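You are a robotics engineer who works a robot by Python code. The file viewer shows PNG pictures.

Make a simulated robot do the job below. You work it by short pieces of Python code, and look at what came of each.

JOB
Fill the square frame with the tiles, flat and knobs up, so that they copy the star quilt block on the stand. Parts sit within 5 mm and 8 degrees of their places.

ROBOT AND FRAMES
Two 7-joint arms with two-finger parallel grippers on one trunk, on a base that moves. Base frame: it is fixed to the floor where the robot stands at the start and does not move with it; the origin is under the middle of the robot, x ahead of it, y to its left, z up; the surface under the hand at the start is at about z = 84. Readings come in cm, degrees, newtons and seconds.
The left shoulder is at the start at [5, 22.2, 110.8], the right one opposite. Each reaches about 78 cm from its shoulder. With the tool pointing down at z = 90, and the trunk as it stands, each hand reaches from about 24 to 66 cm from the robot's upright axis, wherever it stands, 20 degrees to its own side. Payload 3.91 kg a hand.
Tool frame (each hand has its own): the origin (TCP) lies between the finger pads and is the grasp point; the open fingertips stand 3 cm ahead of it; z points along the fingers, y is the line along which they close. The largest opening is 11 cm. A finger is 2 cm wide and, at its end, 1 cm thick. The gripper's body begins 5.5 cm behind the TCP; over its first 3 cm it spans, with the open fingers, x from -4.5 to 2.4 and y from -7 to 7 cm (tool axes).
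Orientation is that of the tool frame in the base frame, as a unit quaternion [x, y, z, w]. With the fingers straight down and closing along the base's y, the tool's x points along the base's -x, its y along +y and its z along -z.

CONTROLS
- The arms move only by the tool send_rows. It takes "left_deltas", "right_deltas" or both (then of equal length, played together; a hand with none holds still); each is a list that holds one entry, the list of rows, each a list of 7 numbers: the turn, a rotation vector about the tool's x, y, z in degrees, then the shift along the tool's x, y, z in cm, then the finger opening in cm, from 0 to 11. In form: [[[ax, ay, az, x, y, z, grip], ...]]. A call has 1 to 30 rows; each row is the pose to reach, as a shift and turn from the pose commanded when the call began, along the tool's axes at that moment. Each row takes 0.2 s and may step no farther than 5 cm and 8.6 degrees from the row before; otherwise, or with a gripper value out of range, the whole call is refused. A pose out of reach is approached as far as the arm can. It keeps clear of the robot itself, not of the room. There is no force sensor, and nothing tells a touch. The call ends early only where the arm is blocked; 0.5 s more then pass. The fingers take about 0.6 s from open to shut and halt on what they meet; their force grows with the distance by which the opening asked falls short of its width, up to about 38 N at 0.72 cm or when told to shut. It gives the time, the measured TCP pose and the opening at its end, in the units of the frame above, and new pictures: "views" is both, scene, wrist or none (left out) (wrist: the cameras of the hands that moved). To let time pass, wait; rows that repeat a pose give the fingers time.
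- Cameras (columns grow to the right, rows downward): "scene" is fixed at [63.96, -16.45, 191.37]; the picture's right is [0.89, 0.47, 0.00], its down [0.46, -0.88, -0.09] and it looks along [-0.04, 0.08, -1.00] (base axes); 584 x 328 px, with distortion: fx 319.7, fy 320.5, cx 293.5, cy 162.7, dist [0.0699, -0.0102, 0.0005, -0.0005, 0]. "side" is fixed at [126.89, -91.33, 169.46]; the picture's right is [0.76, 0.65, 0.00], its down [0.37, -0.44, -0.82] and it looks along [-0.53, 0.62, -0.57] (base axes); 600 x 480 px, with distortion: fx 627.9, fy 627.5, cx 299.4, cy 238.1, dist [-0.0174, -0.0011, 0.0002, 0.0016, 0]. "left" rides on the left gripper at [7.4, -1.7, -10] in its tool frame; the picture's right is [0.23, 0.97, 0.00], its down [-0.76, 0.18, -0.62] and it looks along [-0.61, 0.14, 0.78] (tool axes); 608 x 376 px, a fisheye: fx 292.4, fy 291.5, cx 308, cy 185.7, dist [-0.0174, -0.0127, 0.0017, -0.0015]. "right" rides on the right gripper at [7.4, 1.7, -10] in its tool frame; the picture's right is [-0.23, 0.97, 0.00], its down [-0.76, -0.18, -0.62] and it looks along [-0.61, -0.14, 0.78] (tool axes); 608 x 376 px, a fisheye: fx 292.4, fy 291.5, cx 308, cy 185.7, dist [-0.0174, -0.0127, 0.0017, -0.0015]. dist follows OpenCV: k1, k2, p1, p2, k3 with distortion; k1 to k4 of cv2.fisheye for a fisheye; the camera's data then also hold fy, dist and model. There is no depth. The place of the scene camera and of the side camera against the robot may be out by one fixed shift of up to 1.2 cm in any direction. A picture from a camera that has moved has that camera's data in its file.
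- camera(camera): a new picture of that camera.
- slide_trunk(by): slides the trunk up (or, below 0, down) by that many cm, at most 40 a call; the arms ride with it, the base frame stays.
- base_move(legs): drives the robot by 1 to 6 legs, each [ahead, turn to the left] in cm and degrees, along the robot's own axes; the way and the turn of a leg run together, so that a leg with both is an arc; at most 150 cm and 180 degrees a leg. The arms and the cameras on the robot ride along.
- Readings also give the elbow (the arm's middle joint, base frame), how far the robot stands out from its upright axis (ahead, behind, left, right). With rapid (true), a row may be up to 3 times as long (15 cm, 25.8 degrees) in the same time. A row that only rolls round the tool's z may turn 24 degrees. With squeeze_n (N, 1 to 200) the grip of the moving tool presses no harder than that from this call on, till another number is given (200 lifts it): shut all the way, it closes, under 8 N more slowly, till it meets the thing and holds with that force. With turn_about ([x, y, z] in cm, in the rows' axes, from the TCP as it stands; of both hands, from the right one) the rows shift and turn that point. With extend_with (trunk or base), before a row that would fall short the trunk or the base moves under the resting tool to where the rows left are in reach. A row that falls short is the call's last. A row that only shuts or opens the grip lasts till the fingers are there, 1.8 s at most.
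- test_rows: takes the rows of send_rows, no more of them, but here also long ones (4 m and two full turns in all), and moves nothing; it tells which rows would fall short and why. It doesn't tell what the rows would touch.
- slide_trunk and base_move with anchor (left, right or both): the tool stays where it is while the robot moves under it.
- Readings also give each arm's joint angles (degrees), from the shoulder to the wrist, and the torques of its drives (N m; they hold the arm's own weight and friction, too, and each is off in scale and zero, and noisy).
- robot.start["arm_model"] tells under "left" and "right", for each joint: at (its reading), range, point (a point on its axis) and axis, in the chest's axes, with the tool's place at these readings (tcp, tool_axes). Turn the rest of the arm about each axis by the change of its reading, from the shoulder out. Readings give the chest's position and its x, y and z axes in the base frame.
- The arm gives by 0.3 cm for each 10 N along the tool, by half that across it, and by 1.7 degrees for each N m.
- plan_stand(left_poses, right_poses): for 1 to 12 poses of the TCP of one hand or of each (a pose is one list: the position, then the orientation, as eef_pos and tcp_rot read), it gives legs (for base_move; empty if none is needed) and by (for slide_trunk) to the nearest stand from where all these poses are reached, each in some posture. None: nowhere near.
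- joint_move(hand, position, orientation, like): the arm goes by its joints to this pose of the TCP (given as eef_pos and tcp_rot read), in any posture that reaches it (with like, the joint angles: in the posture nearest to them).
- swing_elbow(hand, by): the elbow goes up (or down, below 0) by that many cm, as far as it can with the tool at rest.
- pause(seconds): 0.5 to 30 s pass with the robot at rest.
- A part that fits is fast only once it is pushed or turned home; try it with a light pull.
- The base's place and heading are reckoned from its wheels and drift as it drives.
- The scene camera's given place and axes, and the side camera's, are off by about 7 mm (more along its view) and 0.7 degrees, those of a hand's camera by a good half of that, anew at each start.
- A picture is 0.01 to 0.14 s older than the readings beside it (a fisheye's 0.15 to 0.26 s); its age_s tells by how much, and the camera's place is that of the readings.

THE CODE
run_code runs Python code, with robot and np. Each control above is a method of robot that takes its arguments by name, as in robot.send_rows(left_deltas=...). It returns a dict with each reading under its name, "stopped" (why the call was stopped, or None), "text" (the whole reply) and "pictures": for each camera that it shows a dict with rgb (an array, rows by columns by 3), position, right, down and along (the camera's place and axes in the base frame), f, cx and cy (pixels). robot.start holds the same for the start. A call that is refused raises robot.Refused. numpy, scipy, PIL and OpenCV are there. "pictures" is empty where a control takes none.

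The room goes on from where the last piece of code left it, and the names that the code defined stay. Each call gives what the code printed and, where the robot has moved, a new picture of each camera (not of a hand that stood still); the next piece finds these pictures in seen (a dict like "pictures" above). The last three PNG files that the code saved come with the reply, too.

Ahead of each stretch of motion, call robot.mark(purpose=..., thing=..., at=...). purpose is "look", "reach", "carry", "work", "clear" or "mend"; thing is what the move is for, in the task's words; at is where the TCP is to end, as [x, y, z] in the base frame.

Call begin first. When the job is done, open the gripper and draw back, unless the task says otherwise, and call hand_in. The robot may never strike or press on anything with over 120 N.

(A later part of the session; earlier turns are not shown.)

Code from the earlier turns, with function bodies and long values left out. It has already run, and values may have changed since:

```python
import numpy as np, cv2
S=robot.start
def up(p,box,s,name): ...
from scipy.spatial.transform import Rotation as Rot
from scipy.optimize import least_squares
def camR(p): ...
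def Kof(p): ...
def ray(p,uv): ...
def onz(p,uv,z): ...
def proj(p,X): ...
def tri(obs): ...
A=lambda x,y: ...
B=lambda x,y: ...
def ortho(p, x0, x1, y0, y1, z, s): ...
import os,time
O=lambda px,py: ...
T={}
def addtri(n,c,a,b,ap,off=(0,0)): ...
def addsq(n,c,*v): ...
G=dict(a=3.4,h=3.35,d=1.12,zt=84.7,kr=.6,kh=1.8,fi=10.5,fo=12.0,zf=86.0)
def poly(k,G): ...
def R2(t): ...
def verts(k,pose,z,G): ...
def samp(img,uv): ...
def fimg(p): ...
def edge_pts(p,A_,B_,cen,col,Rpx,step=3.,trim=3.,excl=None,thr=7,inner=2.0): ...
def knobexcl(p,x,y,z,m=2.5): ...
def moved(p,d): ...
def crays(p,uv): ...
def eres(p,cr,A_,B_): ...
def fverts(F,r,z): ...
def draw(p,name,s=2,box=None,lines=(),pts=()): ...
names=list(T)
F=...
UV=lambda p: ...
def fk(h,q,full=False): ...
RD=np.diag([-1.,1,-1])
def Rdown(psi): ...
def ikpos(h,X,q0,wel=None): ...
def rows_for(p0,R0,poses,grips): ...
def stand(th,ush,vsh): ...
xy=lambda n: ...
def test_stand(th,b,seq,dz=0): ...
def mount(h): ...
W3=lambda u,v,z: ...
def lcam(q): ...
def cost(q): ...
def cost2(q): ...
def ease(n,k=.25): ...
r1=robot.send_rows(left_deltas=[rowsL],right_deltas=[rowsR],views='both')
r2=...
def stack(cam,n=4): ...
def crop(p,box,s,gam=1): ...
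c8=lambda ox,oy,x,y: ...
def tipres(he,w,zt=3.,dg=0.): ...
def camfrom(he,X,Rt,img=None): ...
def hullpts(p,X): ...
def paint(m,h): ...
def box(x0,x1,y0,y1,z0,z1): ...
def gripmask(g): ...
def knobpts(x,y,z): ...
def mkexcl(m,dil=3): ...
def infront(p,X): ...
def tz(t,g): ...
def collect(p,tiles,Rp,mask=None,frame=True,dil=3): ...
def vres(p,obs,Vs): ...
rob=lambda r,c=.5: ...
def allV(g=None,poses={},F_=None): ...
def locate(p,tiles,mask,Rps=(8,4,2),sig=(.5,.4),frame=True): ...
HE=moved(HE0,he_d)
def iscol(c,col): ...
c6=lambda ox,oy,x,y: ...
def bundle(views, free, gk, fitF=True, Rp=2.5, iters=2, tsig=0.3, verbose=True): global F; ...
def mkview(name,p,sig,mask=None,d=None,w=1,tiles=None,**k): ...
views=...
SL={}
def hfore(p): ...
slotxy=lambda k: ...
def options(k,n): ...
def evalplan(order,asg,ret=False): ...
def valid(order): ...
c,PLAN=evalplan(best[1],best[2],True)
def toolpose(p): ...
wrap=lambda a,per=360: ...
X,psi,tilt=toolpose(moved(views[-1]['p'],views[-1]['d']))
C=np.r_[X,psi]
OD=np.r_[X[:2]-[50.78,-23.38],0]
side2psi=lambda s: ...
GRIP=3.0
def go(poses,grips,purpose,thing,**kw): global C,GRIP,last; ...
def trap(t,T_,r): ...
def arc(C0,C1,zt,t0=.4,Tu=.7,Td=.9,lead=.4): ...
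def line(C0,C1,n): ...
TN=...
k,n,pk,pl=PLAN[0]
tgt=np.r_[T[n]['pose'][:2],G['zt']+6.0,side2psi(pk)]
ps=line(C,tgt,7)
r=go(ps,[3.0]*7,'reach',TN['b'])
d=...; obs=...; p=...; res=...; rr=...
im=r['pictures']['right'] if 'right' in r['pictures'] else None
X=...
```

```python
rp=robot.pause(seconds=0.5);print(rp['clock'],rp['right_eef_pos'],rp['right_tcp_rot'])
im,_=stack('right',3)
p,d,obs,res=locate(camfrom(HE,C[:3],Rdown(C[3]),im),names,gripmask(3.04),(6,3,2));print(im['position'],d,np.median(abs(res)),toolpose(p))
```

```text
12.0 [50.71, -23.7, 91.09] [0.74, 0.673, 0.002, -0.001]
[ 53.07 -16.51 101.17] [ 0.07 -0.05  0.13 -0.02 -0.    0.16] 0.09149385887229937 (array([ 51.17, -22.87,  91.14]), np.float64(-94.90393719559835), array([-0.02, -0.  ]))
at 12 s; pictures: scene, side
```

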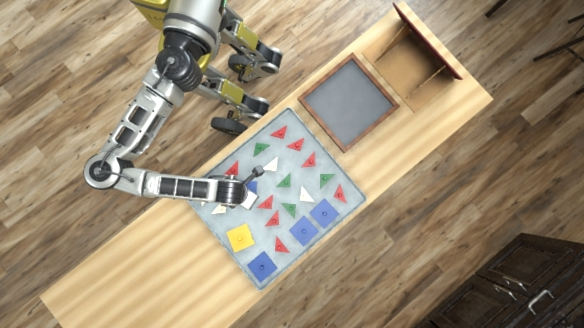

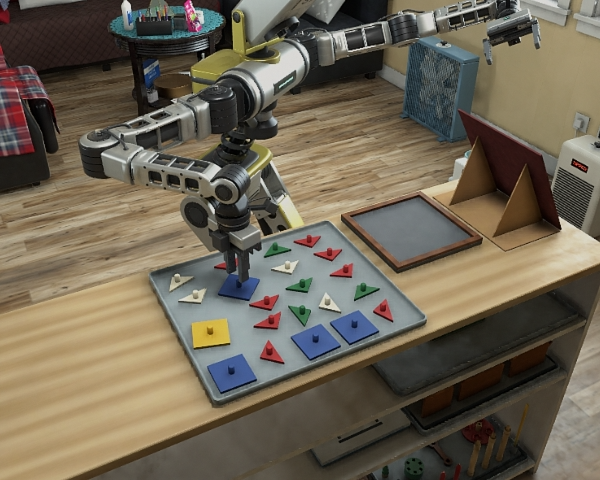

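```python
views[-1]=mkview('h1',camfrom(HE,C[:3],Rdown(C[3]),im),(.15,.3),gripmask(3.04),d)
views[-2]['sig']=np.array([1,1,.12,.2,.2,.6])
bundle(views,names,['a','h','zt','fi','fo','zf'],Rp=2,iters=1)
X,psi,_=toolpose(moved(views[-1]['p'],views[-1]['d']));E=np.r_[X-C[:3],wrap(psi-C[3])];print('E',E)
tgt=np.r_[T[n]['pose'][:2],G['zt']+3.4,side2psi(pk)]-E
ps=line(C,tgt,4);r=go(ps+[tgt],[2.9,2.7,2.5,2.5,0.],'reach',TN['b'],squeeze_n=20);print(r['clock'],r['right_gripper_width'],r['right_eef_pos'])
im,_=stack('right',3);GW=r['right_gripper_width']
def fit_free(p,n,mask,Rps=(6,3,2)):
    t=T[n];pose=t['pose'].copy()
    for Rp in Rps:
        t['pose']=pose;obs=collect(p,[n],Rp,mask,False)
        pose=least_squares(lambda x:np.r_[rob(vres(p,obs,{n:verts(t['k'],x,tz(t,G),G)}),max(.5,Rp/4)),(x-pose)*.1],pose).x
    t['pose']=pose;return obs,vres(p,obs,{n:verts(t['k'],pose,tz(t,G),G)})
p,d,obs,res=locate(camfrom(HE,C[:3]+E[:3],Rdown(C[3]+E[3]),im),[m for m in names if m!=n],gripmask(GW),(6,3,2));print(d,len(res),np.median(abs(res)),toolpose(p))
old=T[n]['pose'].copy();o2,res2=fit_free(p,n,gripmask(GW));print(old,T[n]['pose'],np.median(abs(res2)))
draw(p,'a.png',2.3,None,list(allV().values()),np.concatenate([o[3] for o in obs+o2]))
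up(im,(220,50,400,220),6,'b.png')
```

```text
r0 [-0.08  0.02 -0.08  0.07 -0.01 -0.09] 569 0.14
l0 [ 0.1   0.    0.28  0.27 -0.04 -0.19] 546 0.17
scene [ 0.48  0.66 -1.82  0.2  -0.25  0.91] 310 0.21
side [ 0.67 -0.78  0.13 -0.15 -0.21  0.25] 471 0.11
r2 [ 0.33  0.73  0.02  0.07 -0.17 -0.15] 530 0.18
h1 [ 0.07 -0.04  0.06 -0.05  0.01  0.13] 443 0.09
{'a': 3.437, 'h': 3.384, 'd': 1.39, 'zt': 84.968, 'kr': 0.62, 'kh': 1.55, 'fi': 10.596, 'fo': 11.999, 'zf': 85.663, 'zp': 85.128} [66.53 19.22] -21.22761493223284
E [ 0.09 -0.05  0.07  0.13]
14.0 1.09 [50.48, -23.54, 88.32]
[ 0.02 -0.1  -0.15  0.08 -0.03 -0.36] 303 0.07571682358637424 (array([ 51.05, -22.89,  88.21]), np.float64(-95.45762796989585), array([ 0.08, -0.03]))
[ 51.07 -22.82  -2.71] [ 51.02 -22.8   -2.71] 0.07170936384329119
at 14 s; pictures: scene, right, side, a.png, b.png
```

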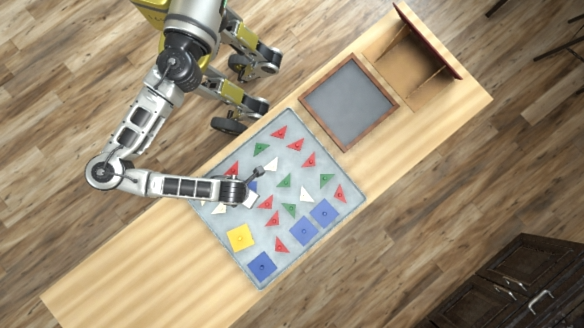

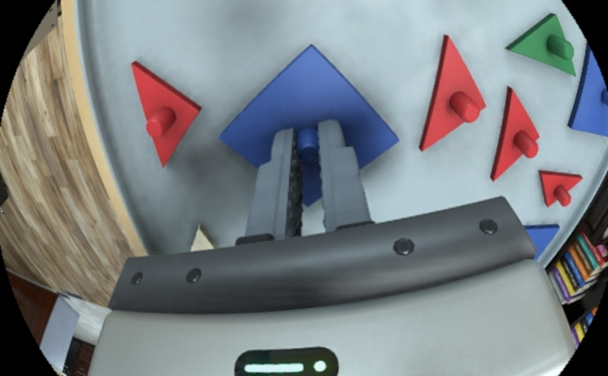

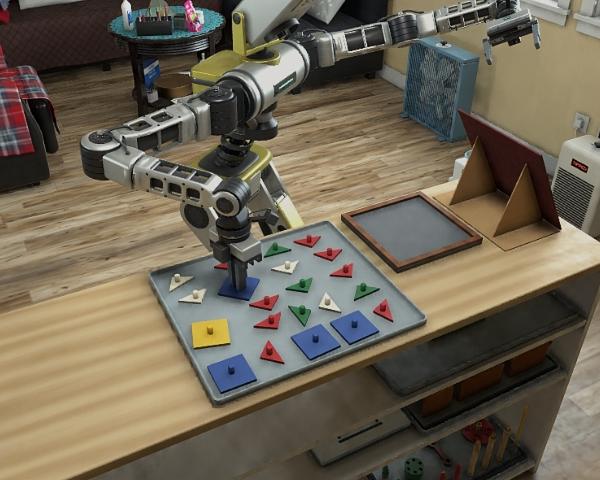

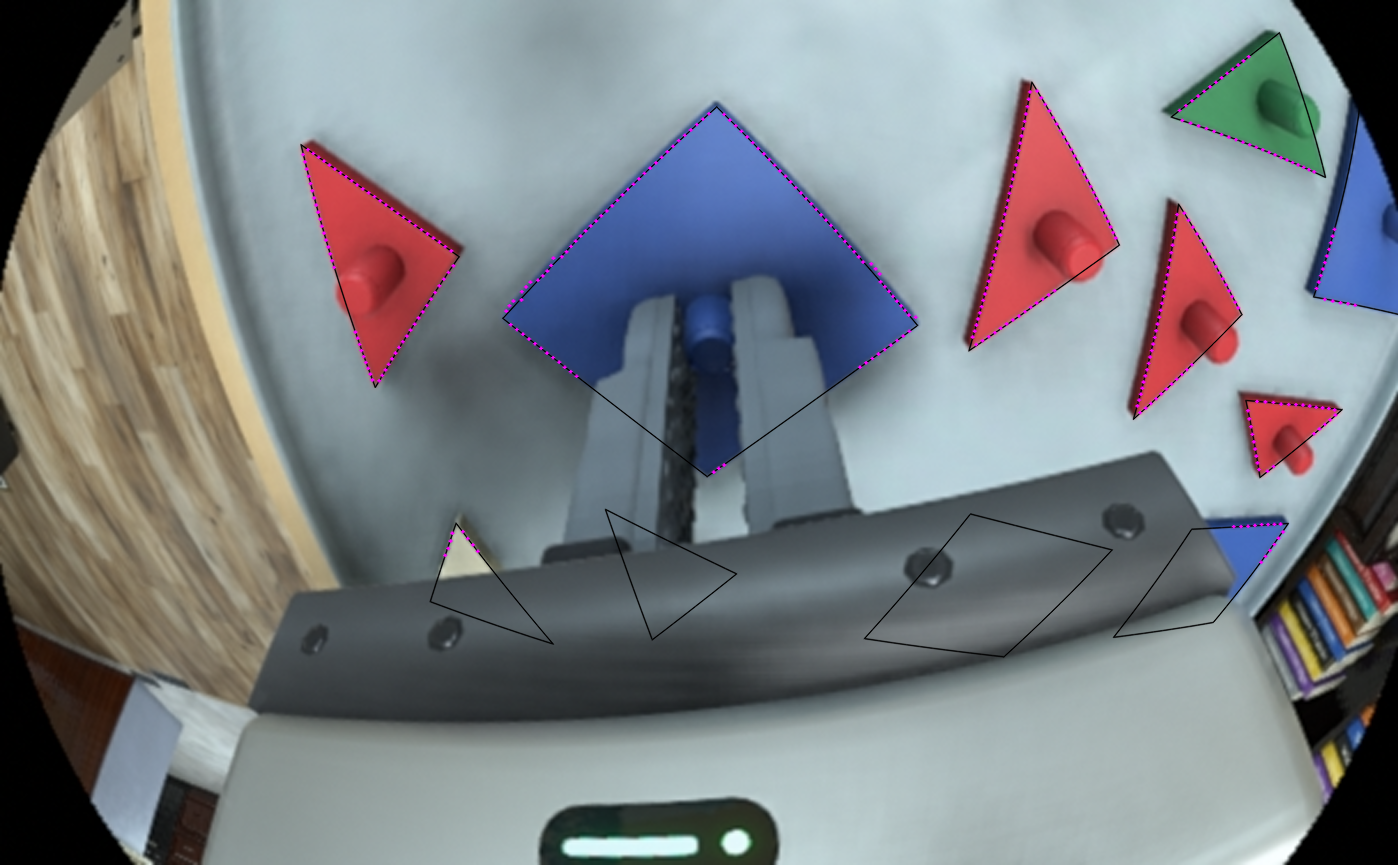

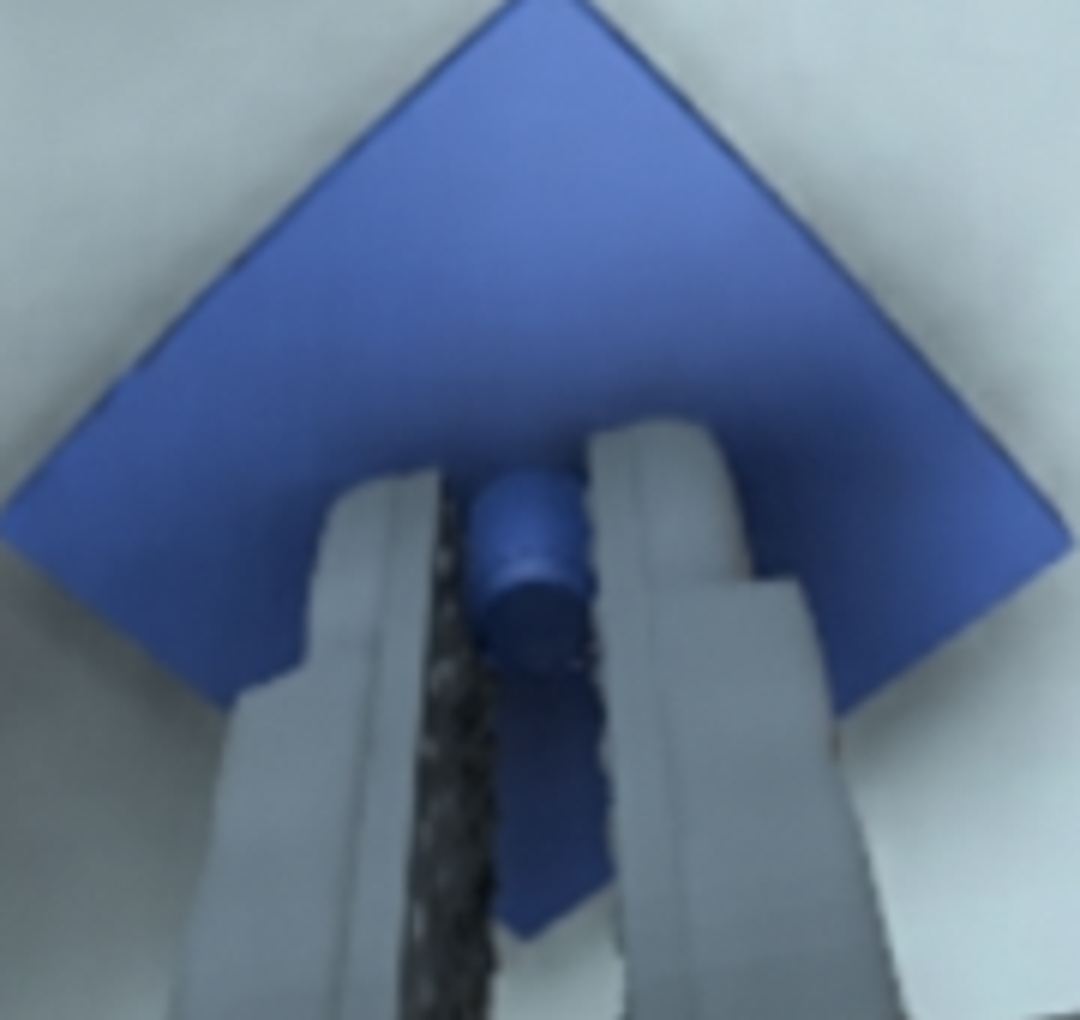

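```python
def tilepose3(pose,z): return np.r_[pose[:2],z],Rot.from_euler('z',pose[2]).as_matrix()
def set_held(p,n):
    global H
    Xt,Rt=tilepose3(T[n]['pose'],G['zt']);Rm=camR(p)
    X,psi,_=toolpose(p)
    H=dict(n=n,t=Rm@(Xt-p['position']),R=Rm@Rt,dz=X[2]-G['zt'],dyaw=np.degrees(T[n]['pose'][2])-psi,dxy=R2(-np.radians(psi))@(T[n]['pose'][:2]-X[:2]))
def heldV(p,x=np.zeros(6)):
    Rm=camR(p);R_=Rm.T@H['R'];t=p['position']+Rm.T@H['t']+R_@x[:3];R_=R_@Rot.from_rotvec(np.radians(x[3:])).as_matrix()
    v=poly(T[H['n']]['k'],G);return np.c_[v,np.zeros(len(v))]@R_.T+t,t,R_
def fit_held(p,mask,sig=(1,1,.02,.4,.4,10)):
    n=H['n'];x=np.zeros(6);m=mask.copy();_,t,_=heldV(p);paint(m,hullpts(p,knobpts(*t)));ex=mkexcl(m)
    for Rp in (5,2):
        V,_,_=heldV(p,x);obs=[]
        for e in range(len(V)):
            u=edge_pts(p,V[e],V[(e+1)%len(V)],V.mean(0),T[n]['c'],Rp,excl=ex,trim=4)
            if len(u): obs.append((n,e,crays(p,u),u))
        x=least_squares(lambda x:np.r_[rob(vres(p,obs,{n:heldV(p,x)[0]}),max(.5,Rp/4))/.8,x/np.array(sig)],x).x
    return x,obs,vres(p,obs,{n:heldV(p,x)[0]})
def slotpose(k,off=0.): return np.r_[F[:2]+R2(F[2])@(SL[k]['xy']+off*SL[k]['off']),F[2]+np.radians(SL[k]['yaw'])]
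def cmd_for(k,side,ztile,off):
    sp=slotpose(k,off);per=360 if T[H['n']]['k']=='t' else 90;ps0=side2psi(side)
    psi=ps0+wrap(np.degrees(sp[2])-H['dyaw']-ps0,per)
    return np.r_[sp[:2]-R2(np.radians(psi))@H['dxy'],ztile+H['dz'],psi]
def measure_frame(Rps=(8,4,2),nimg=3,show='a.png',free_placed=True):
    im,_=stack('right',nimg);p0_=camfrom(HE,C[:3]+E[:3],Rdown(C[3]+E[3]),im);gm=gripmask(GW)
    x,oh,rh=fit_held(p0_,gm);V,_,_=heldV(p0_,x);m=gm.copy();paint(m,hullpts(p0_,np.r_[V,V-[0,0,.45]]))
    tl=[q for q in names if q!=H['n']]
    p,d,obs,res=locate(p0_,tl,m,Rps,(.3,.3));V,t,R_=heldV(p,x)
    if show: draw(p,show,2.3,(0,0,608,270),[w for q,w in allV().items() if q!=H['n'] and infront(p,w.mean(0))]+[V],np.concatenate([o[3] for o in obs+oh]))
    return dict(p=p,p0=p0_,d=d,obs=obs,res=res,x=x,rh=rh,t=t,yaw=np.degrees(np.arctan2(R_[1,0],R_[0,0])),R=R_,mask=m,tiles=tl)
def report(M,k):
    sp=slotpose(k);per=360 if T[H['n']]['k']=='t' else 90
    e=R2(-F[2])@(M['t'][:2]-sp[:2]);ey=wrap(M['yaw']-np.degrees(sp[2]),per);X,psi,tl=toolpose(M['p'])
    print(f" tile-slot {e} z {M['t'][2]:.2f} yaw {ey:.2f} tilt {np.degrees(M['R'][:2,2])} | slip {M['x']} | armerr {np.r_[X-C[:3],wrap(psi-C[3])]} | n {len(M['res'])},{len(M['rh'])} res {np.median(abs(M['res'])):.2f},{np.median(abs(M['rh'])):.2f}")
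    return e,ey
views.append(mkview('g1',camfrom(HE,C[:3]+E[:3],Rdown(C[3]+E[3]),im),(.15,.3),gripmask(GW),d,tiles=[m for m in names if m!=n]))
for v in views: v['tiles']=[m for m in v['tiles'] if m!=n]
set_held(p,n);print(H['dz'],H['dxy'])
X,psi,_=toolpose(p);E=(E+np.r_[X-C[:3],wrap(psi-C[3])])/2
tgt=cmd_for(k,pl,G['zf']+1.1,1)-E;print(C,tgt)
ps=arc(C,tgt,92.5);print(np.round(np.array(ps),2))
r=go(ps+[tgt]*2,[0.]*(len(ps)+2),'carry',TN['b']);print(r['clock'],r['right_gripper_width'],r['right_eef_pos'],r['right_joint angles'])
M=measure_frame((12,6,3,2));report(M,k)
```

```text
3.241548098385124 [-0.09 -0.03]
[ 50.98 -22.77  88.3  -95.22] [  57.46   15.29   90.02 -141.5 ]
[[  50.98  -22.77   89.05  -95.22]
 [  50.98  -22.77   90.87  -95.22]
 [  51.13  -21.92   92.31  -96.25]
 [  51.56  -19.39   92.5   -99.34]
 [  52.24  -15.37   92.5  -104.22]
 [  52.96  -11.14   92.5  -109.36]
 [  53.68   -6.91   92.5  -114.5 ]
 [  54.4    -2.68   92.5  -119.65]
 [  55.12    1.55   92.5  -124.79]
 [  55.84    5.78   92.5  -129.93]
 [  56.56   10.01   92.5  -135.07]
 [  57.14   13.39   92.44 -139.18]
 [  57.43   15.08   91.94 -141.24]
 [  57.46   15.29   91.01 -141.5 ]
 [  57.46   15.29   90.27 -141.5 ]
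 [  57.46   15.29   90.02 -141.5 ]]
17.7 1.09 [57.24, 14.4, 90.02] [88.0, 39.8, -90.5, 110.4, -92.2, 88.6, 46.2]
 tile-slot [0.12 0.19] z 86.79 yaw 0.70 tilt [0.12 0.34] | slip [-0.01 -0.07  0.02  0.32 -0.17  0.3 ] | armerr [ 0.02 -0.09 -0.    0.34] | n 271,104 res 0.22,0.20
at 18 s; pictures: scene, right, side, a.png
```

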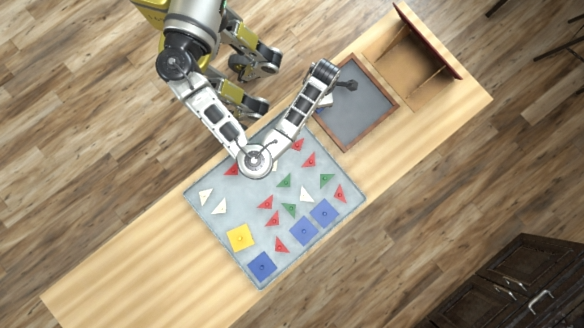

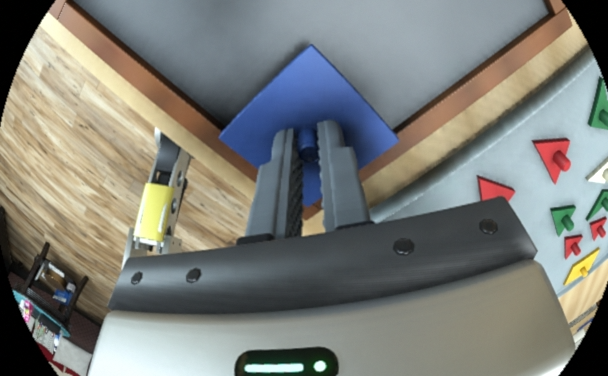

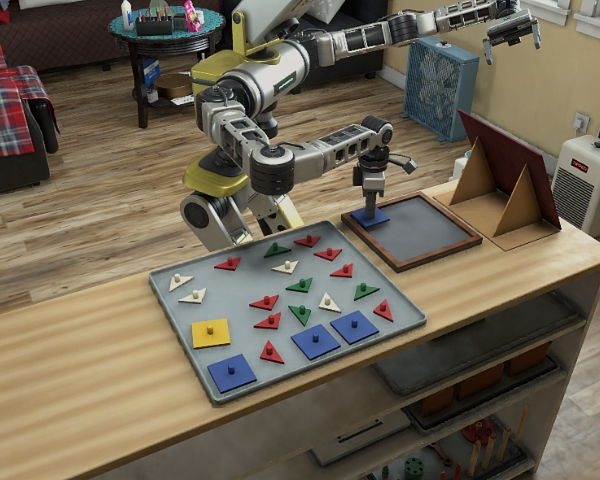

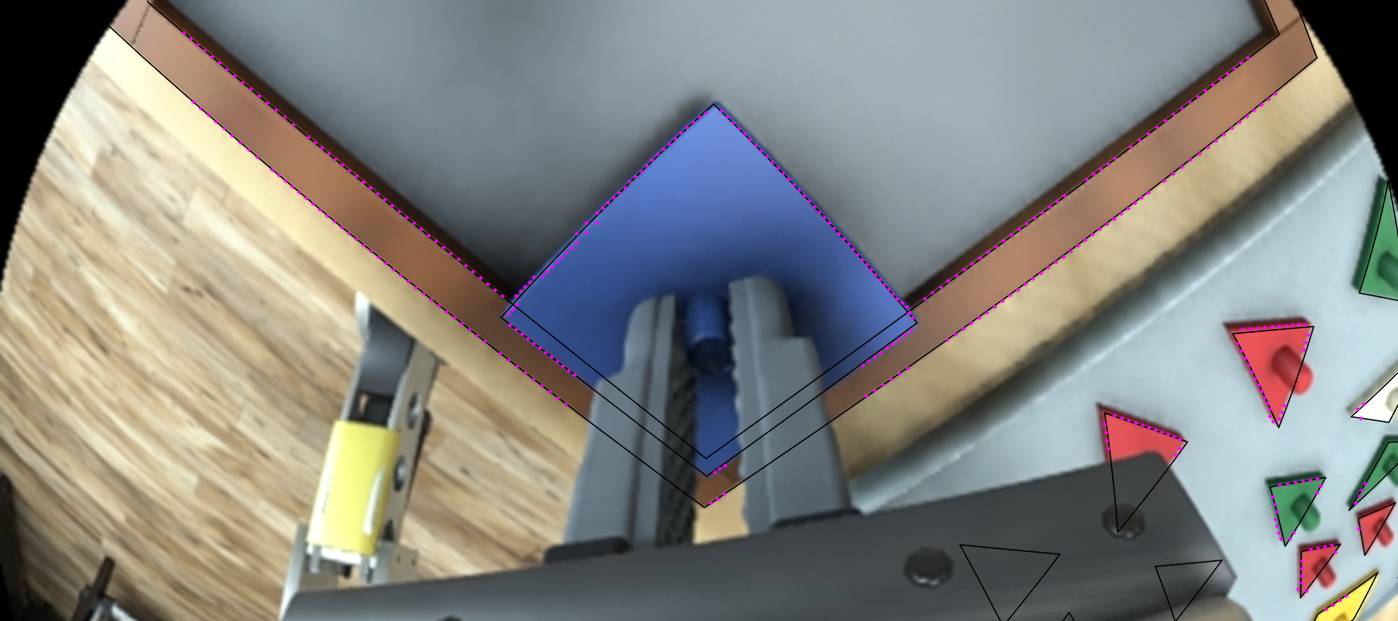

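```python
p=M['p']
def vprofile(p,A_,B_,s0,s1,dzs):
    s=np.linspace(s0,s1,25);X=A_+s[:,None]*(B_-A_)
    return np.array([samp(fimg(p),proj(p,X-[0,0,dz])).mean(0) for dz in dzs])
def peaks(pr,dzs,thr=.2):
    g=np.linalg.norm(np.gradient(pr,axis=0),axis=1);return [(round(float(dzs[i]),2),round(float(g[i]),1)) for i in range(1,len(g)-1) if g[i]>=g[i-1] and g[i]>g[i+1] and g[i]>thr*g.max()]
dzs=np.arange(-.5,1.5,.02);V=fverts(F,G['fi'],G['zf'])
for e,s0,s1 in ((2,.1,.3),(2,.3,.5),(3,.45,.65),(3,.65,.85)): print('rim',e,peaks(vprofile(p,V[e],V[(e+1)%4],s0,s1,dzs),dzs))
for nm,pp in (('side',views[3]),('l0',views[1]),('r0',views[0])):
    q=moved(pp['p'],pp['d'])
    for e in range(4):
        mid=(V[e]+V[(e+1)%4])/2
        if (q['position'][:2]-mid[:2])@(F[:2]-mid[:2])>60: print(nm,e,peaks(vprofile(q,V[e],V[(e+1)%4],.2,.6,dzs),dzs))
q=moved(views[-1]['p'],views[-1]['d'])
for m,e in (('rD',2),('rE',2),('rH',0),('rH',1),('gC',0),('gC',1),('gC',2)):
    W=verts('t',T[m]['pose'],G['zt'],G);print(m,e,peaks(vprofile(q,W[e],W[(e+1)%3],.2,.8,dzs),dzs))
up(p,(190,30,420,190),6,'b.png')
```

```text
rim 2 [(0.0, 11.8), (0.74, 7.2)]
rim 2 [(0.02, 11.2), (0.72, 6.8)]
rim 3 [(0.04, 10.5), (0.72, 9.5)]
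rim 3 [(0.02, 11.5), (0.72, 9.6)]
side 1 [(-0.04, 4.0), (0.7, 3.5)]
side 2 [(0.02, 6.0), (0.72, 4.5)]
l0 0 [(0.0, 3.4), (0.66, 3.7)]
l0 1 [(0.04, 2.2), (0.76, 2.5)]
r0 0 [(0.02, 1.7), (0.86, 1.9)]
r0 1 [(0.0, 3.4), (0.68, 4.3)]
rD 2 [(-0.02, 9.1), (0.52, 14.2)]
rE 2 [(-0.02, 10.3), (0.5, 15.9)]
rH 0 [(-0.46, 0.2), (-0.32, 0.3), (0.02, 0.3), (0.18, 0.3), (0.34, 0.3), (0.5, 0.4), (0.66, 0.3), (0.82, 0.3), (1.0, 0.3), (1.24, 0.3), (1.42, 0.3)]
rH 1 [(0.0, 7.6), (0.48, 12.1)]
gC 0 [(-0.02, 5.9), (0.54, 1.5)]
gC 1 [(0.0, 8.7), (0.5, 16.4)]
gC 2 [(-0.12, 1.3), (0.04, 1.3), (0.18, 1.1), (0.5, 0.8)]
at 18 s; pictures: b.png
```

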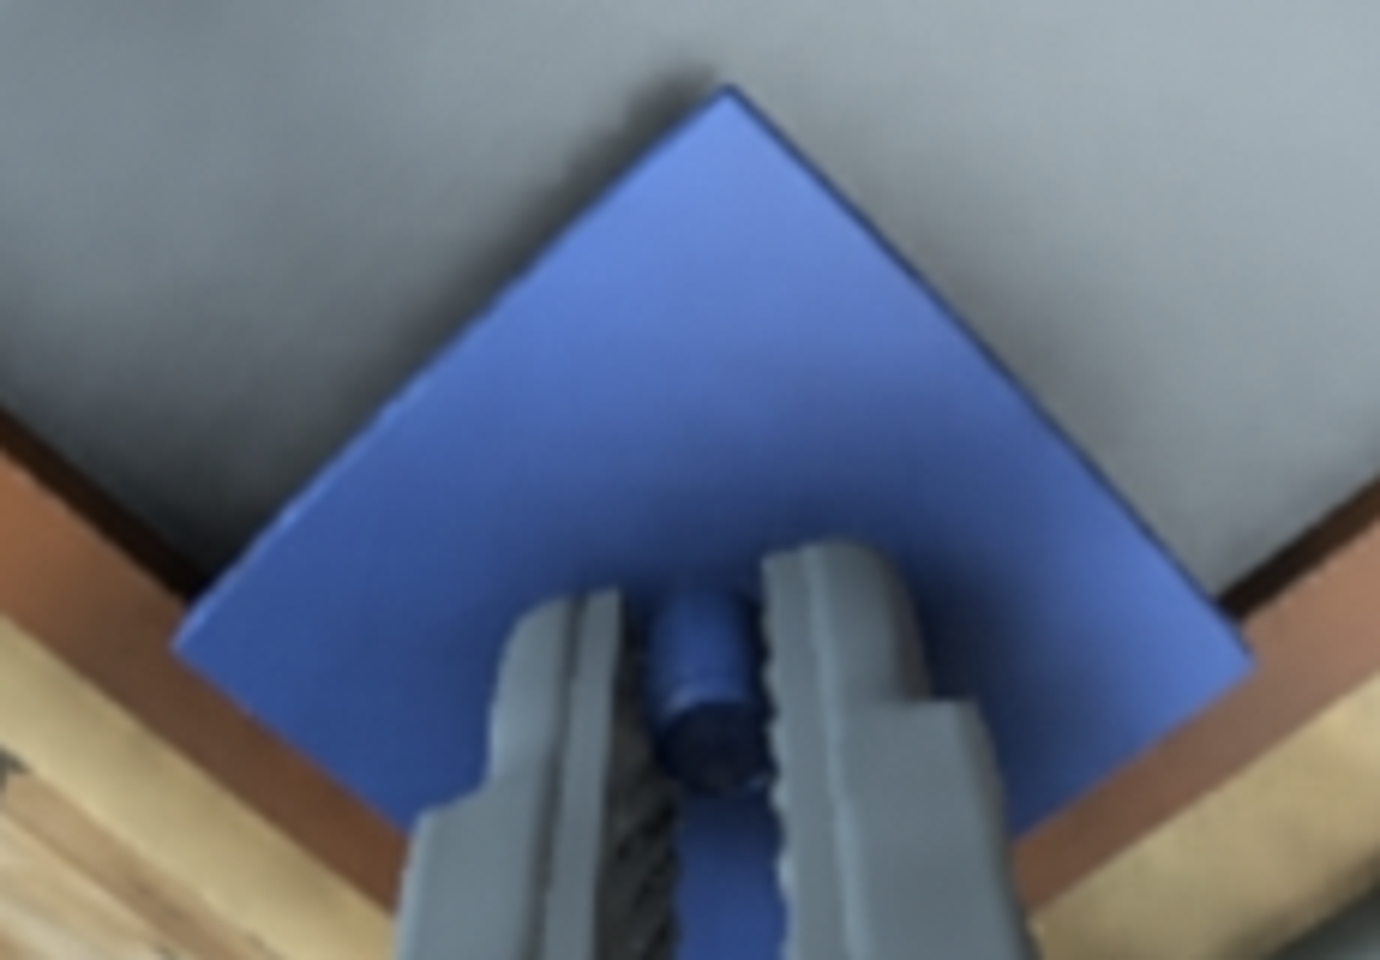

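```python
from scipy.special import ndtr
G['th']=.5;G['zp']=G['zf']-.2
def edge_tpl(p,A_,B_,cen,col,Rpx,excl,down=np.array([0,0,-.5]),step=3.,trim=5.,sg=.75):
    a,b_=proj(p,[A_,B_]);L=np.linalg.norm(b_-a)
    if L<2*trim+2: return np.zeros((0,2))
    s=np.linspace(trim/L,1-trim/L,max(2,int((L-2*trim)/step)+1));X=A_+s[:,None]*(B_-A_);uv=proj(p,X)
    tg=proj(p,X+1e-3*(B_-A_))-uv;tg/=np.linalg.norm(tg,axis=1)[:,None];n=np.c_[tg[:,1],-tg[:,0]];n*=-np.sign((n*(proj(p,X+.01*(cen-X))-uv)).sum(1))[:,None]
    w=np.maximum(0,((proj(p,X+down)-uv)*n).sum(1));Hh,Ww=p['rgb'].shape[:2]
    ok=(uv[:,0]>6)&(uv[:,0]<Ww-7)&(uv[:,1]>6)&(uv[:,1]<Hh-7)&~excl(uv)&~excl(uv+n*(w[:,None]+1));out=[]
    ds=np.arange(-Rpx,Rpx+.01,.25)
    for i in np.where(ok)[0]:
        tau=np.arange(-3,w[i]+2.6,.5);t=ds[:,None]+tau[None]
        pr=sum(samp(fimg(p),uv[i]+t[...,None]*n[i]+o*tg[i]) for o in (-1,0,1))/3
        Bt=ndtr(-tau/sg);Bb=ndtr((tau-w[i])/sg);Bs=1-Bt-Bb;bestc=np.full(len(ds),1e18)
        for al in ((1,) if w[i]<.3 else (.25,.35,.5,.65,.8,1,1.2)):
            Bm=np.c_[Bt+al*Bs,Bb];Pm=np.eye(len(tau))-Bm@np.linalg.pinv(Bm)
            bestc=np.minimum(bestc,(np.einsum('ab,dbc->dac',Pm,pr)**2).sum((1,2))+len(tau)*2)
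        var=((pr-pr.mean(1,keepdims=True))**2).sum((1,2))+1e-6;sc_=bestc/var
        sc_[~iscol(pr[:,1],col)]+=1
        j=int(np.argmin(sc_))
        if 0<j<len(ds)-1 and sc_[j]<.25 and max(sc_[j-1],sc_[j+1])<1:
            out.append(uv[i]+n[i]*(ds[j]+.25*.5*(sc_[j-1]-sc_[j+1])/(sc_[j-1]-2*sc_[j]+sc_[j+1]+1e-12)))
    return np.array(out).reshape(-1,2)
def fit_held(p,mask,sig=(1,1,.01,.2,.2,10),Rps=(5,3)):
    n=H['n'];x=np.zeros(6);m=mask.copy();_,t,_=heldV(p);paint(m,hullpts(p,knobpts(*t)));ex=mkexcl(m)
    for Rp in Rps:
        V,_,_=heldV(p,x);obs=[]
        for e in range(len(V)):
            u=edge_tpl(p,V[e],V[(e+1)%len(V)],V.mean(0),T[n]['c'],Rp,ex)
            if len(u): obs.append((n,e,crays(p,u),u))
        x=least_squares(lambda x:np.r_[rob(vres(p,obs,{n:heldV(p,x)[0]}),max(.5,Rp/6))/.8,x/np.array(sig)],x).x
    return x,obs,vres(p,obs,{n:heldV(p,x)[0]})
for pp in (moved(views[-1]['p'],views[-1]['d']),M['p']):
    for sig in ((1,1,.01,.2,.2,10),(1,1,1,3,3,10)):
        x,oh,rh=fit_held(pp,gripmask(GW),sig);V=heldV(pp,x)[0]
        print(x,len(rh),np.median(abs(rh)).round(2),[(o[1],len(o[3]),vres(pp,[o],{H['n']:V}).mean().round(2).item(),vres(pp,[o],{H['n']:V}).std().round(2).item()) for o in oh])
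views.append(mkview('f1',M['p0'],(.15,.3),M['mask'],M['d'],tiles=M['tiles']))
bundle(views,[q for q in names if q!=H['n']],['a','h','zt','fi','fo','zf'],Rp=2,iters=1);G['zp']=G['zf']-.2
M=measure_frame((4,2));report(M,k)
```

```text
[-0.04 -0.02  0.01  0.06 -0.08  0.15] 104 0.09 [(0, 12, 0.35, 0.07), (1, 11, 0.39, 0.12), (2, 40, 0.05, 0.06), (3, 41, 0.05, 0.1)]
[-0.05 -0.03  0.06  0.04 -0.    0.13] 104 0.05 [(0, 12, 0.01, 0.07), (1, 11, -0.01, 0.08), (2, 40, -0.0, 0.07), (3, 41, -0.01, 0.12)]
[-0.02 -0.04  0.01  0.06 -0.02  0.41] 105 0.32 [(0, 12, 0.16, 0.07), (1, 12, 0.83, 0.17), (2, 40, -0.39, 0.79), (3, 41, 0.68, 0.82)]
[-0.08 -0.17  0.3  -3.92  5.19  0.36] 103 0.35 [(0, 12, -0.03, 0.5), (1, 9, 0.0, 0.42), (2, 41, 0.08, 0.53), (3, 41, -0.06, 0.49)]
r0 [-0.08  0.06 -0.05  0.06  0.   -0.11] 500 0.12
l0 [ 0.08  0.02  0.23  0.27 -0.11 -0.23] 507 0.21
scene [ 0.49  0.71 -1.82  0.18 -0.25  0.92] 311 0.21
side [ 0.78 -0.78  0.09 -0.12 -0.18  0.29] 446 0.11
r2 [ 0.3   0.71  0.01  0.09 -0.22 -0.1 ] 445 0.14
h1 [ 0.02 -0.06  0.06  0.02 -0.08  0.22] 340 0.07
g1 [-0.02 -0.11 -0.15  0.11 -0.08 -0.28] 303 0.07
f1 [ 0.02 -0.02  0.15  0.17 -0.03  0.22] 271 0.08
{'a': 3.448, 'h': 3.38, 'd': 1.39, 'zt': 84.959, 'kr': 0.62, 'kh': 1.55, 'fi': 10.567, 'fo': 12.007, 'zf': 85.71, 'zp': 85.463, 'th': 0.5} [66.53 19.2 ] -21.310970816979793
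 tile-slot [0.21 0.21] z 86.91 yaw 0.47 tilt [ 0.08 -0.05] | slip [-0.02 -0.04  0.    0.09  0.01  0.18] | armerr [ 0.12 -0.1   0.13  0.15] | n 271,105 res 0.08,0.23
at 18 s; pictures: a.png
```

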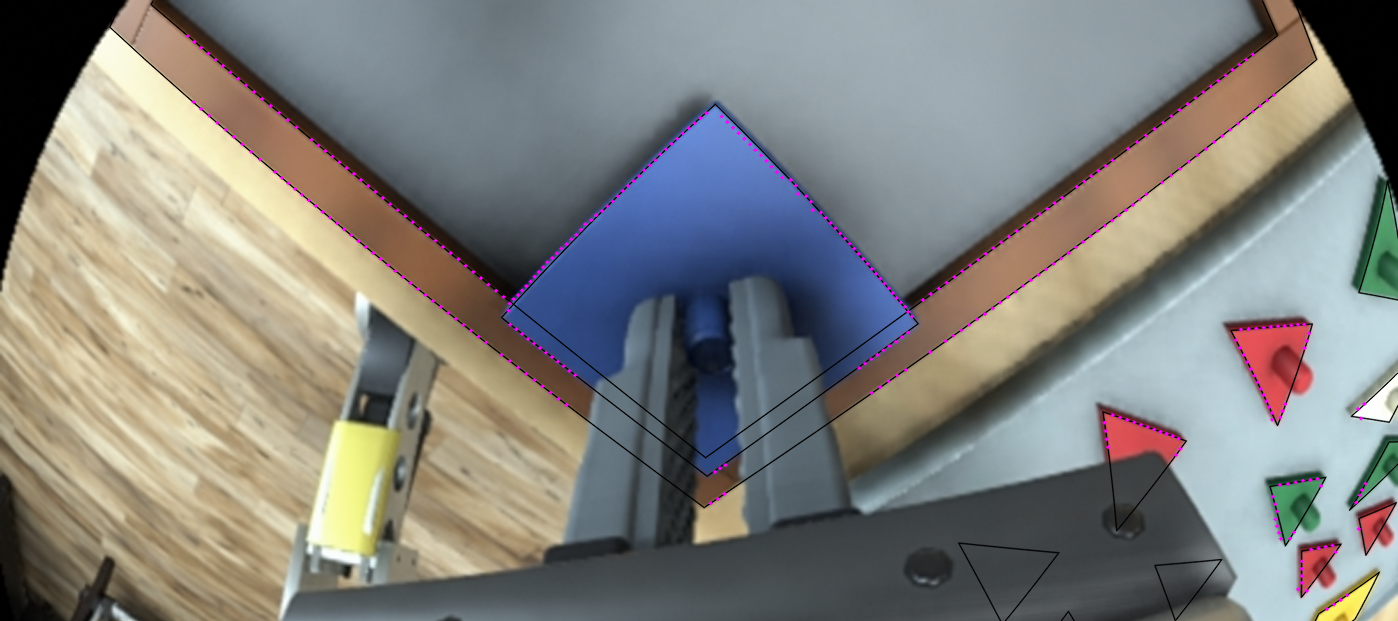

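```python
def collect(p,tiles,Rp,mask=None,frame=True,dil=3):
    m=np.zeros(p['rgb'].shape[:2],np.uint8) if mask is None else mask.copy();obs=[]
    vis=[n for n in tiles if infront(p,np.r_[T[n]['pose'][:2],G['zt']])]
    for n in vis: paint(m,hullpts(p,knobpts(*T[n]['pose'][:2],tz(T[n],G))))
    ex=mkexcl(m,dil)
    for n in vis:
        t=T[n];V=verts(t['k'],t['pose'],tz(t,G),G)
        for e in range(len(V)):
            if Rp<=2 and not t.get('in'): u=edge_tpl(p,V[e],V[(e+1)%len(V)],V.mean(0),t['c'],Rp,ex,trim=4,step=4)
            else: u=edge_pts(p,V[e],V[(e+1)%len(V)],V.mean(0),t['c'],Rp,excl=ex,trim=4)
            if len(u): obs.append((n,e,crays(p,u),u))
    if frame:
        for n,r,r2 in (('fi',G['fi'],30),('fo',G['fo'],1)):
            V=fverts(F,r,G['zf']);W=fverts(F,r2,G['zf'])
            for e in range(4):
                us=[]
                for k in range(3):
                    a=V[e]+(V[(e+1)%4]-V[e])*k/3;b_=V[e]+(V[(e+1)%4]-V[e])*(k+1)/3
                    if infront(p,[a,b_]): us.append(edge_pts(p,a,b_,(W[e]+W[(e+1)%4])/2,'f',Rp,step=4,trim=4,excl=ex))
                if us:
                    u=np.concatenate(us)
                    if len(u): obs.append((n,e,crays(p,u),u))
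    return obs
t0=time.time()
bundle(views,[q for q in names if q!=H['n']],['a','h','zt','fi','fo','zf'],Rp=2,iters=2);G['zp']=G['zf']-.2;print(time.time()-t0)
def grasp_fit(p,n):
    set_held(p,n)
    x,oh,rh=fit_held(p,gripmask(GW),(1,1,.002,.02,.02,10),(5,2));_,t,R_=heldV(p,x)
    T[n]['pose']=np.r_[t[:2],np.arctan2(R_[1,0],R_[0,0])];set_held(p,n);return x,rh
x,rh=grasp_fit(moved(views[-2]['p'],views[-2]['d']),H['n']);print(x,len(rh),np.median(abs(rh)),H['dz'],H['dxy'])
def measure_frame(Rps=(6,3,2),nimg=3,show='a.png',hR=(1.5,1.25)):
    im,_=stack('right',nimg);p0_=camfrom(HE,C[:3]+E[:3],Rdown(C[3]+E[3]),im);gm=gripmask(GW)
    x,oh,rh=fit_held(p0_,gm,(.1,.1,.005,.1,.1,1),hR);V,_,_=heldV(p0_,x);m=gm.copy();paint(m,hullpts(p0_,np.r_[V,V-[0,0,.5]]))
    tl=[q for q in names if q!=H['n']]
    p,d,obs,res=locate(p0_,tl,m,Rps,(.2,.25));V,t,R_=heldV(p,x)
    if show: draw(p,show,2.3,(0,0,608,270),[w for q,w in allV().items() if q!=H['n'] and infront(p,w.mean(0))]+[V],np.concatenate([o[3] for o in obs+oh]))
    return dict(p=p,p0=p0_,d=d,obs=obs,res=res,x=x,rh=rh,t=t,yaw=np.degrees(np.arctan2(R_[1,0],R_[0,0])),R=R_,mask=m,tiles=tl)
M=measure_frame();report(M,k)
```

```text
r0 [-0.05  0.07  0.    0.06  0.06 -0.11] 391 0.08
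l0 [ 0.09  0.06  0.23  0.24 -0.12 -0.25] 437 0.19
scene [ 0.48  0.7  -1.84  0.19 -0.26  0.9 ] 255 0.21
side [ 0.82 -0.76  0.07 -0.12 -0.16  0.3 ] 355 0.08
r2 [ 0.36  0.77  0.    0.03 -0.11 -0.15] 329 0.08
h1 [ 0.02 -0.05  0.04  0.02 -0.06  0.23] 253 0.06
g1 [-0.01 -0.1  -0.16  0.08 -0.02 -0.26] 228 0.06
f1 [ 0.   -0.01  0.1   0.15  0.    0.23] 241 0.08
{'a': 3.457, 'h': 3.383, 'd': 1.39, 'zt': 84.933, 'kr': 0.62, 'kh': 1.55, 'fi': 10.562, 'fo': 11.999, 'zf': 85.723, 'zp': 85.51, 'th': 0.5} [66.54 19.22] -21.29958416119516
52.80481839179993
[-0.   -0.01  0.    0.    0.    0.23] 104 0.04969701678870404 3.2604396250793997 [-0.1  -0.02]
 tile-slot [0.17 0.17] z 86.84 yaw 0.46 tilt [ 0.08 -0.09] | slip [ 0.01 -0.02  0.    0.02  0.    0.04] | armerr [ 0.1  -0.1   0.08  0.17] | n 245,90 res 0.08,0.08
at 18 s; pictures: a.png
```

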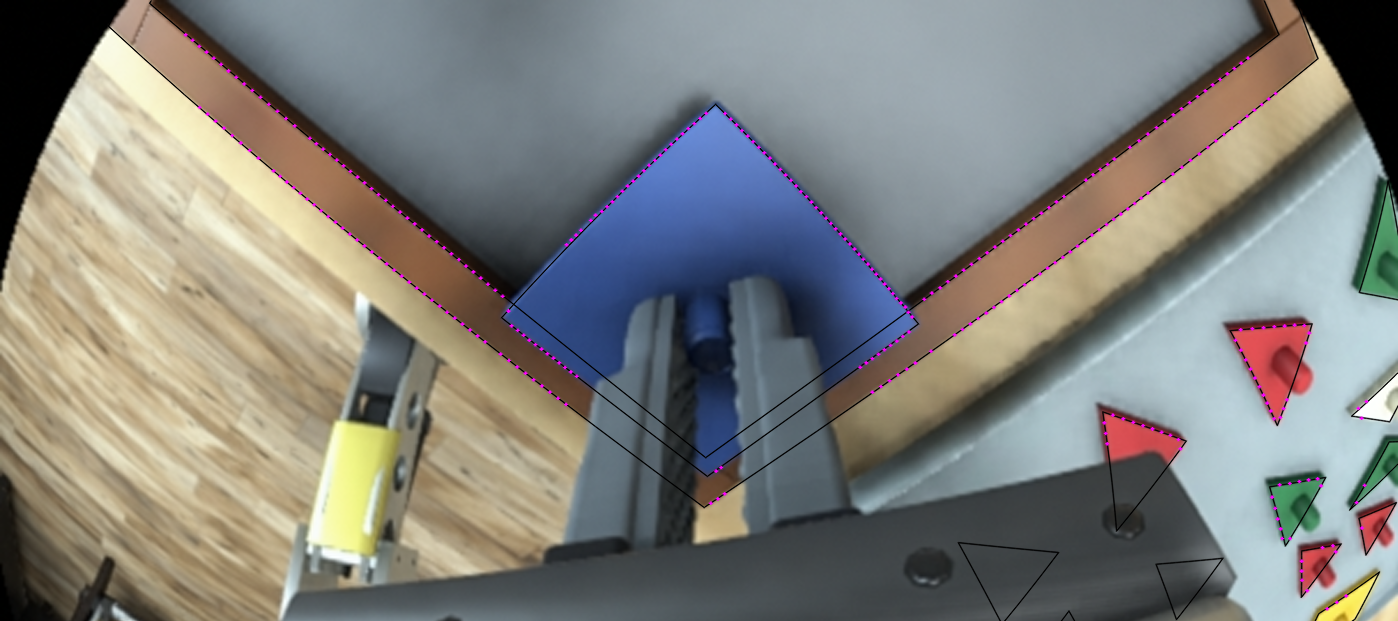

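```python
G['a']=3.453;G['h']=3.38;d_=G['d']
for kk,s_ in SL.items():
    if kk[0]=='B': s_['xy']=np.sign(s_['xy'])*7.05
    elif kk[0]=='W': s_['xy']=R2(np.radians(int(kk[1:])))@[10.5-d_,0]
    elif kk[0]=='R': s_['xy']=R2(np.radians(int(kk[1:-1])))@[7.11,(1 if kk[-1]=='+' else -1)*(3.51-d_)]
    elif kk[0]=='G': s_['xy']=R2(np.radians(int(kk[1:])))@[3.69+d_,0]
def corr_to(M,k,ztile,off):
    sp=slotpose(k,off);per=360 if T[H['n']]['k']=='t' else 90
    return C+np.r_[sp[:2]-M['t'][:2],ztile-M['t'][2],wrap(np.degrees(sp[2])-M['yaw'],per)]
def lower(M,k,dz=0.02):
    a=corr_to(M,k,M['t'][2]-.3*(M['t'][2]-G['zp']),1);b1=corr_to(M,k,G['zp']+.5,1);b2=corr_to(M,k,G['zp']+.15,.9);b3=corr_to(M,k,G['zp']+dz+.04,.25);c=corr_to(M,k,G['zp']+dz,0)
    ps=[a,b1,b2,b3,c,c]
    return go(ps,[0.]*len(ps),'carry',TN[T[H['n']]['c']])
r=lower(M,k);print(r['clock'],r['right_gripper_width'],r['right_eef_pos'])
M=measure_frame();report(M,k);up(M['p'],(150,30,470,230),4,'b.png')
```

```text
19.0 1.09 [56.98, 14.56, 88.75]
 tile-slot [0.02 0.13] z 85.51 yaw -0.18 tilt [ 0.03 -0.09] | slip [ 0.   -0.02  0.    0.02  0.   -0.09] | armerr [0.15 0.02 0.06 0.12] | n 251,104 res 0.09,0.13
at 19 s; pictures: scene, right, side, a.png, b.png
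```

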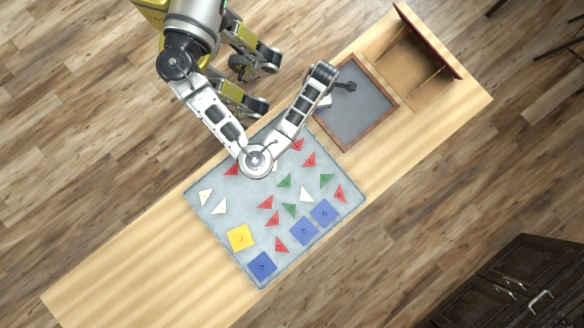

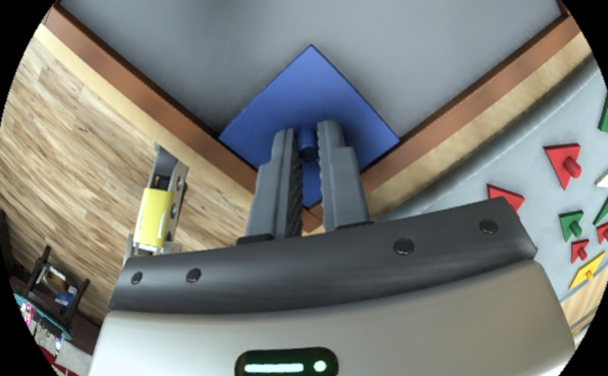

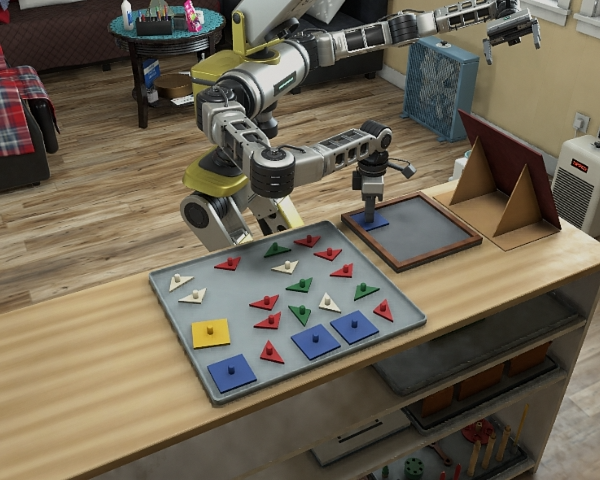

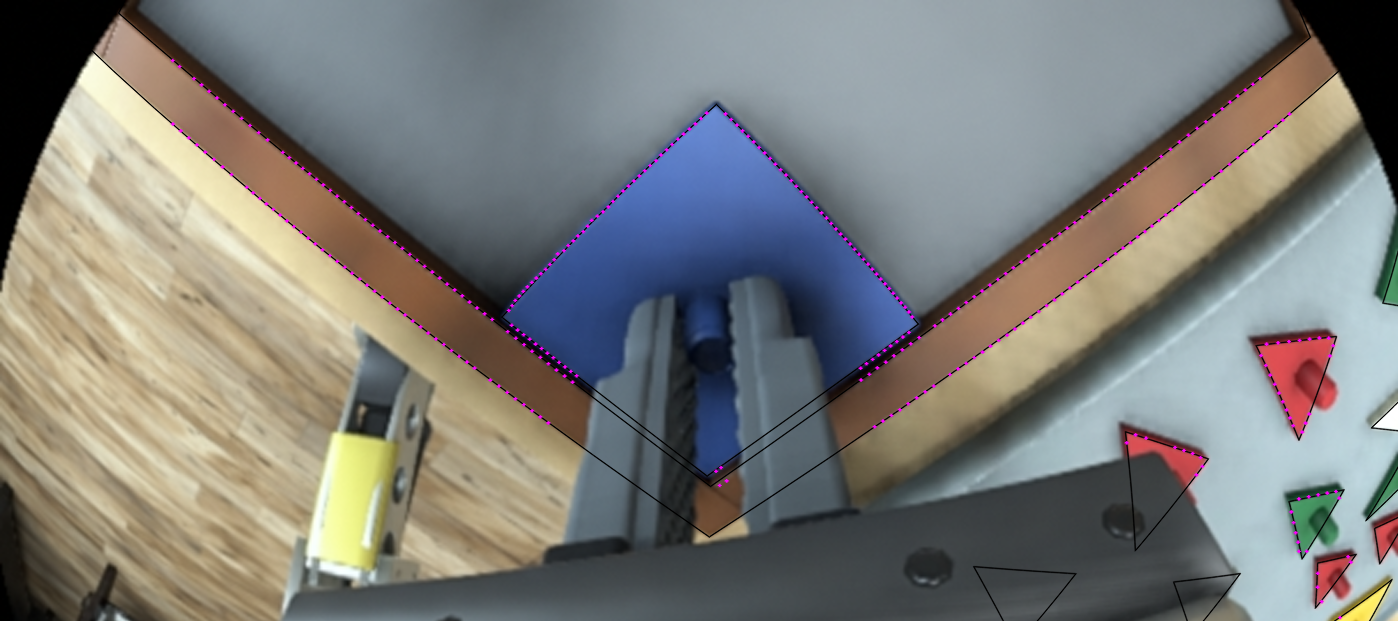

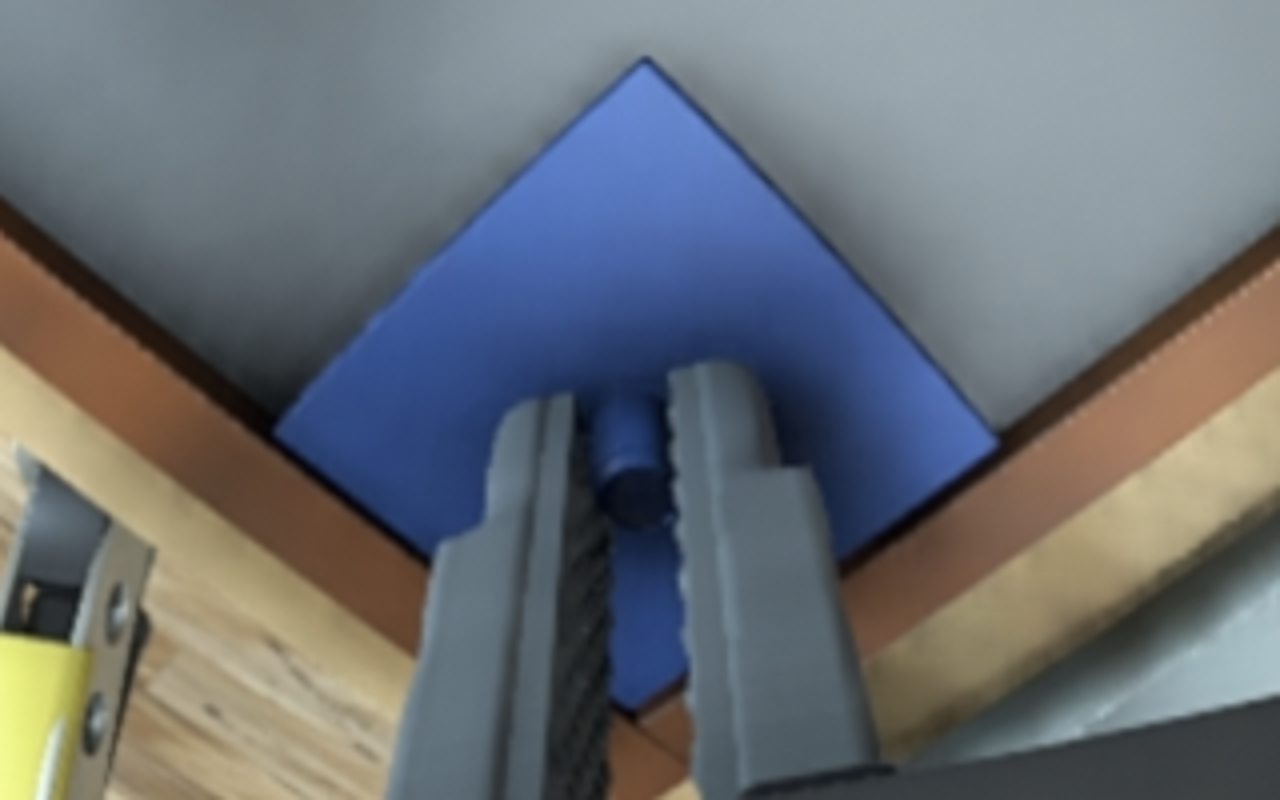

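```python
def nudge(M,k,gain=1.,dz=.03):
    c=corr_to(M,k,G['zp']+dz,0);c[:2]=C[:2]+(c[:2]-C[:2])*gain
    return go([c,c,c],[0.]*3,'carry',TN[T[H['n']]['c']])
r=nudge(M,k);print(r['clock'],r['right_gripper_width'],r['right_eef_pos'])
M=measure_frame();report(M,k);up(M['p'],(150,30,470,230),4,'b.png')
```

```text
19.7 1.09 [56.93, 14.54, 88.76]
 tile-slot [-0.05  0.1 ] z 85.51 yaw -0.17 tilt [ 0.   -0.06] | slip [-0.   -0.02  0.    0.04  0.04 -0.12] | armerr [ 0.13  0.13  0.01 -0.01] | n 244,103 res 0.08,0.20
at 20 s; pictures: scene, side, a.png, b.png
```

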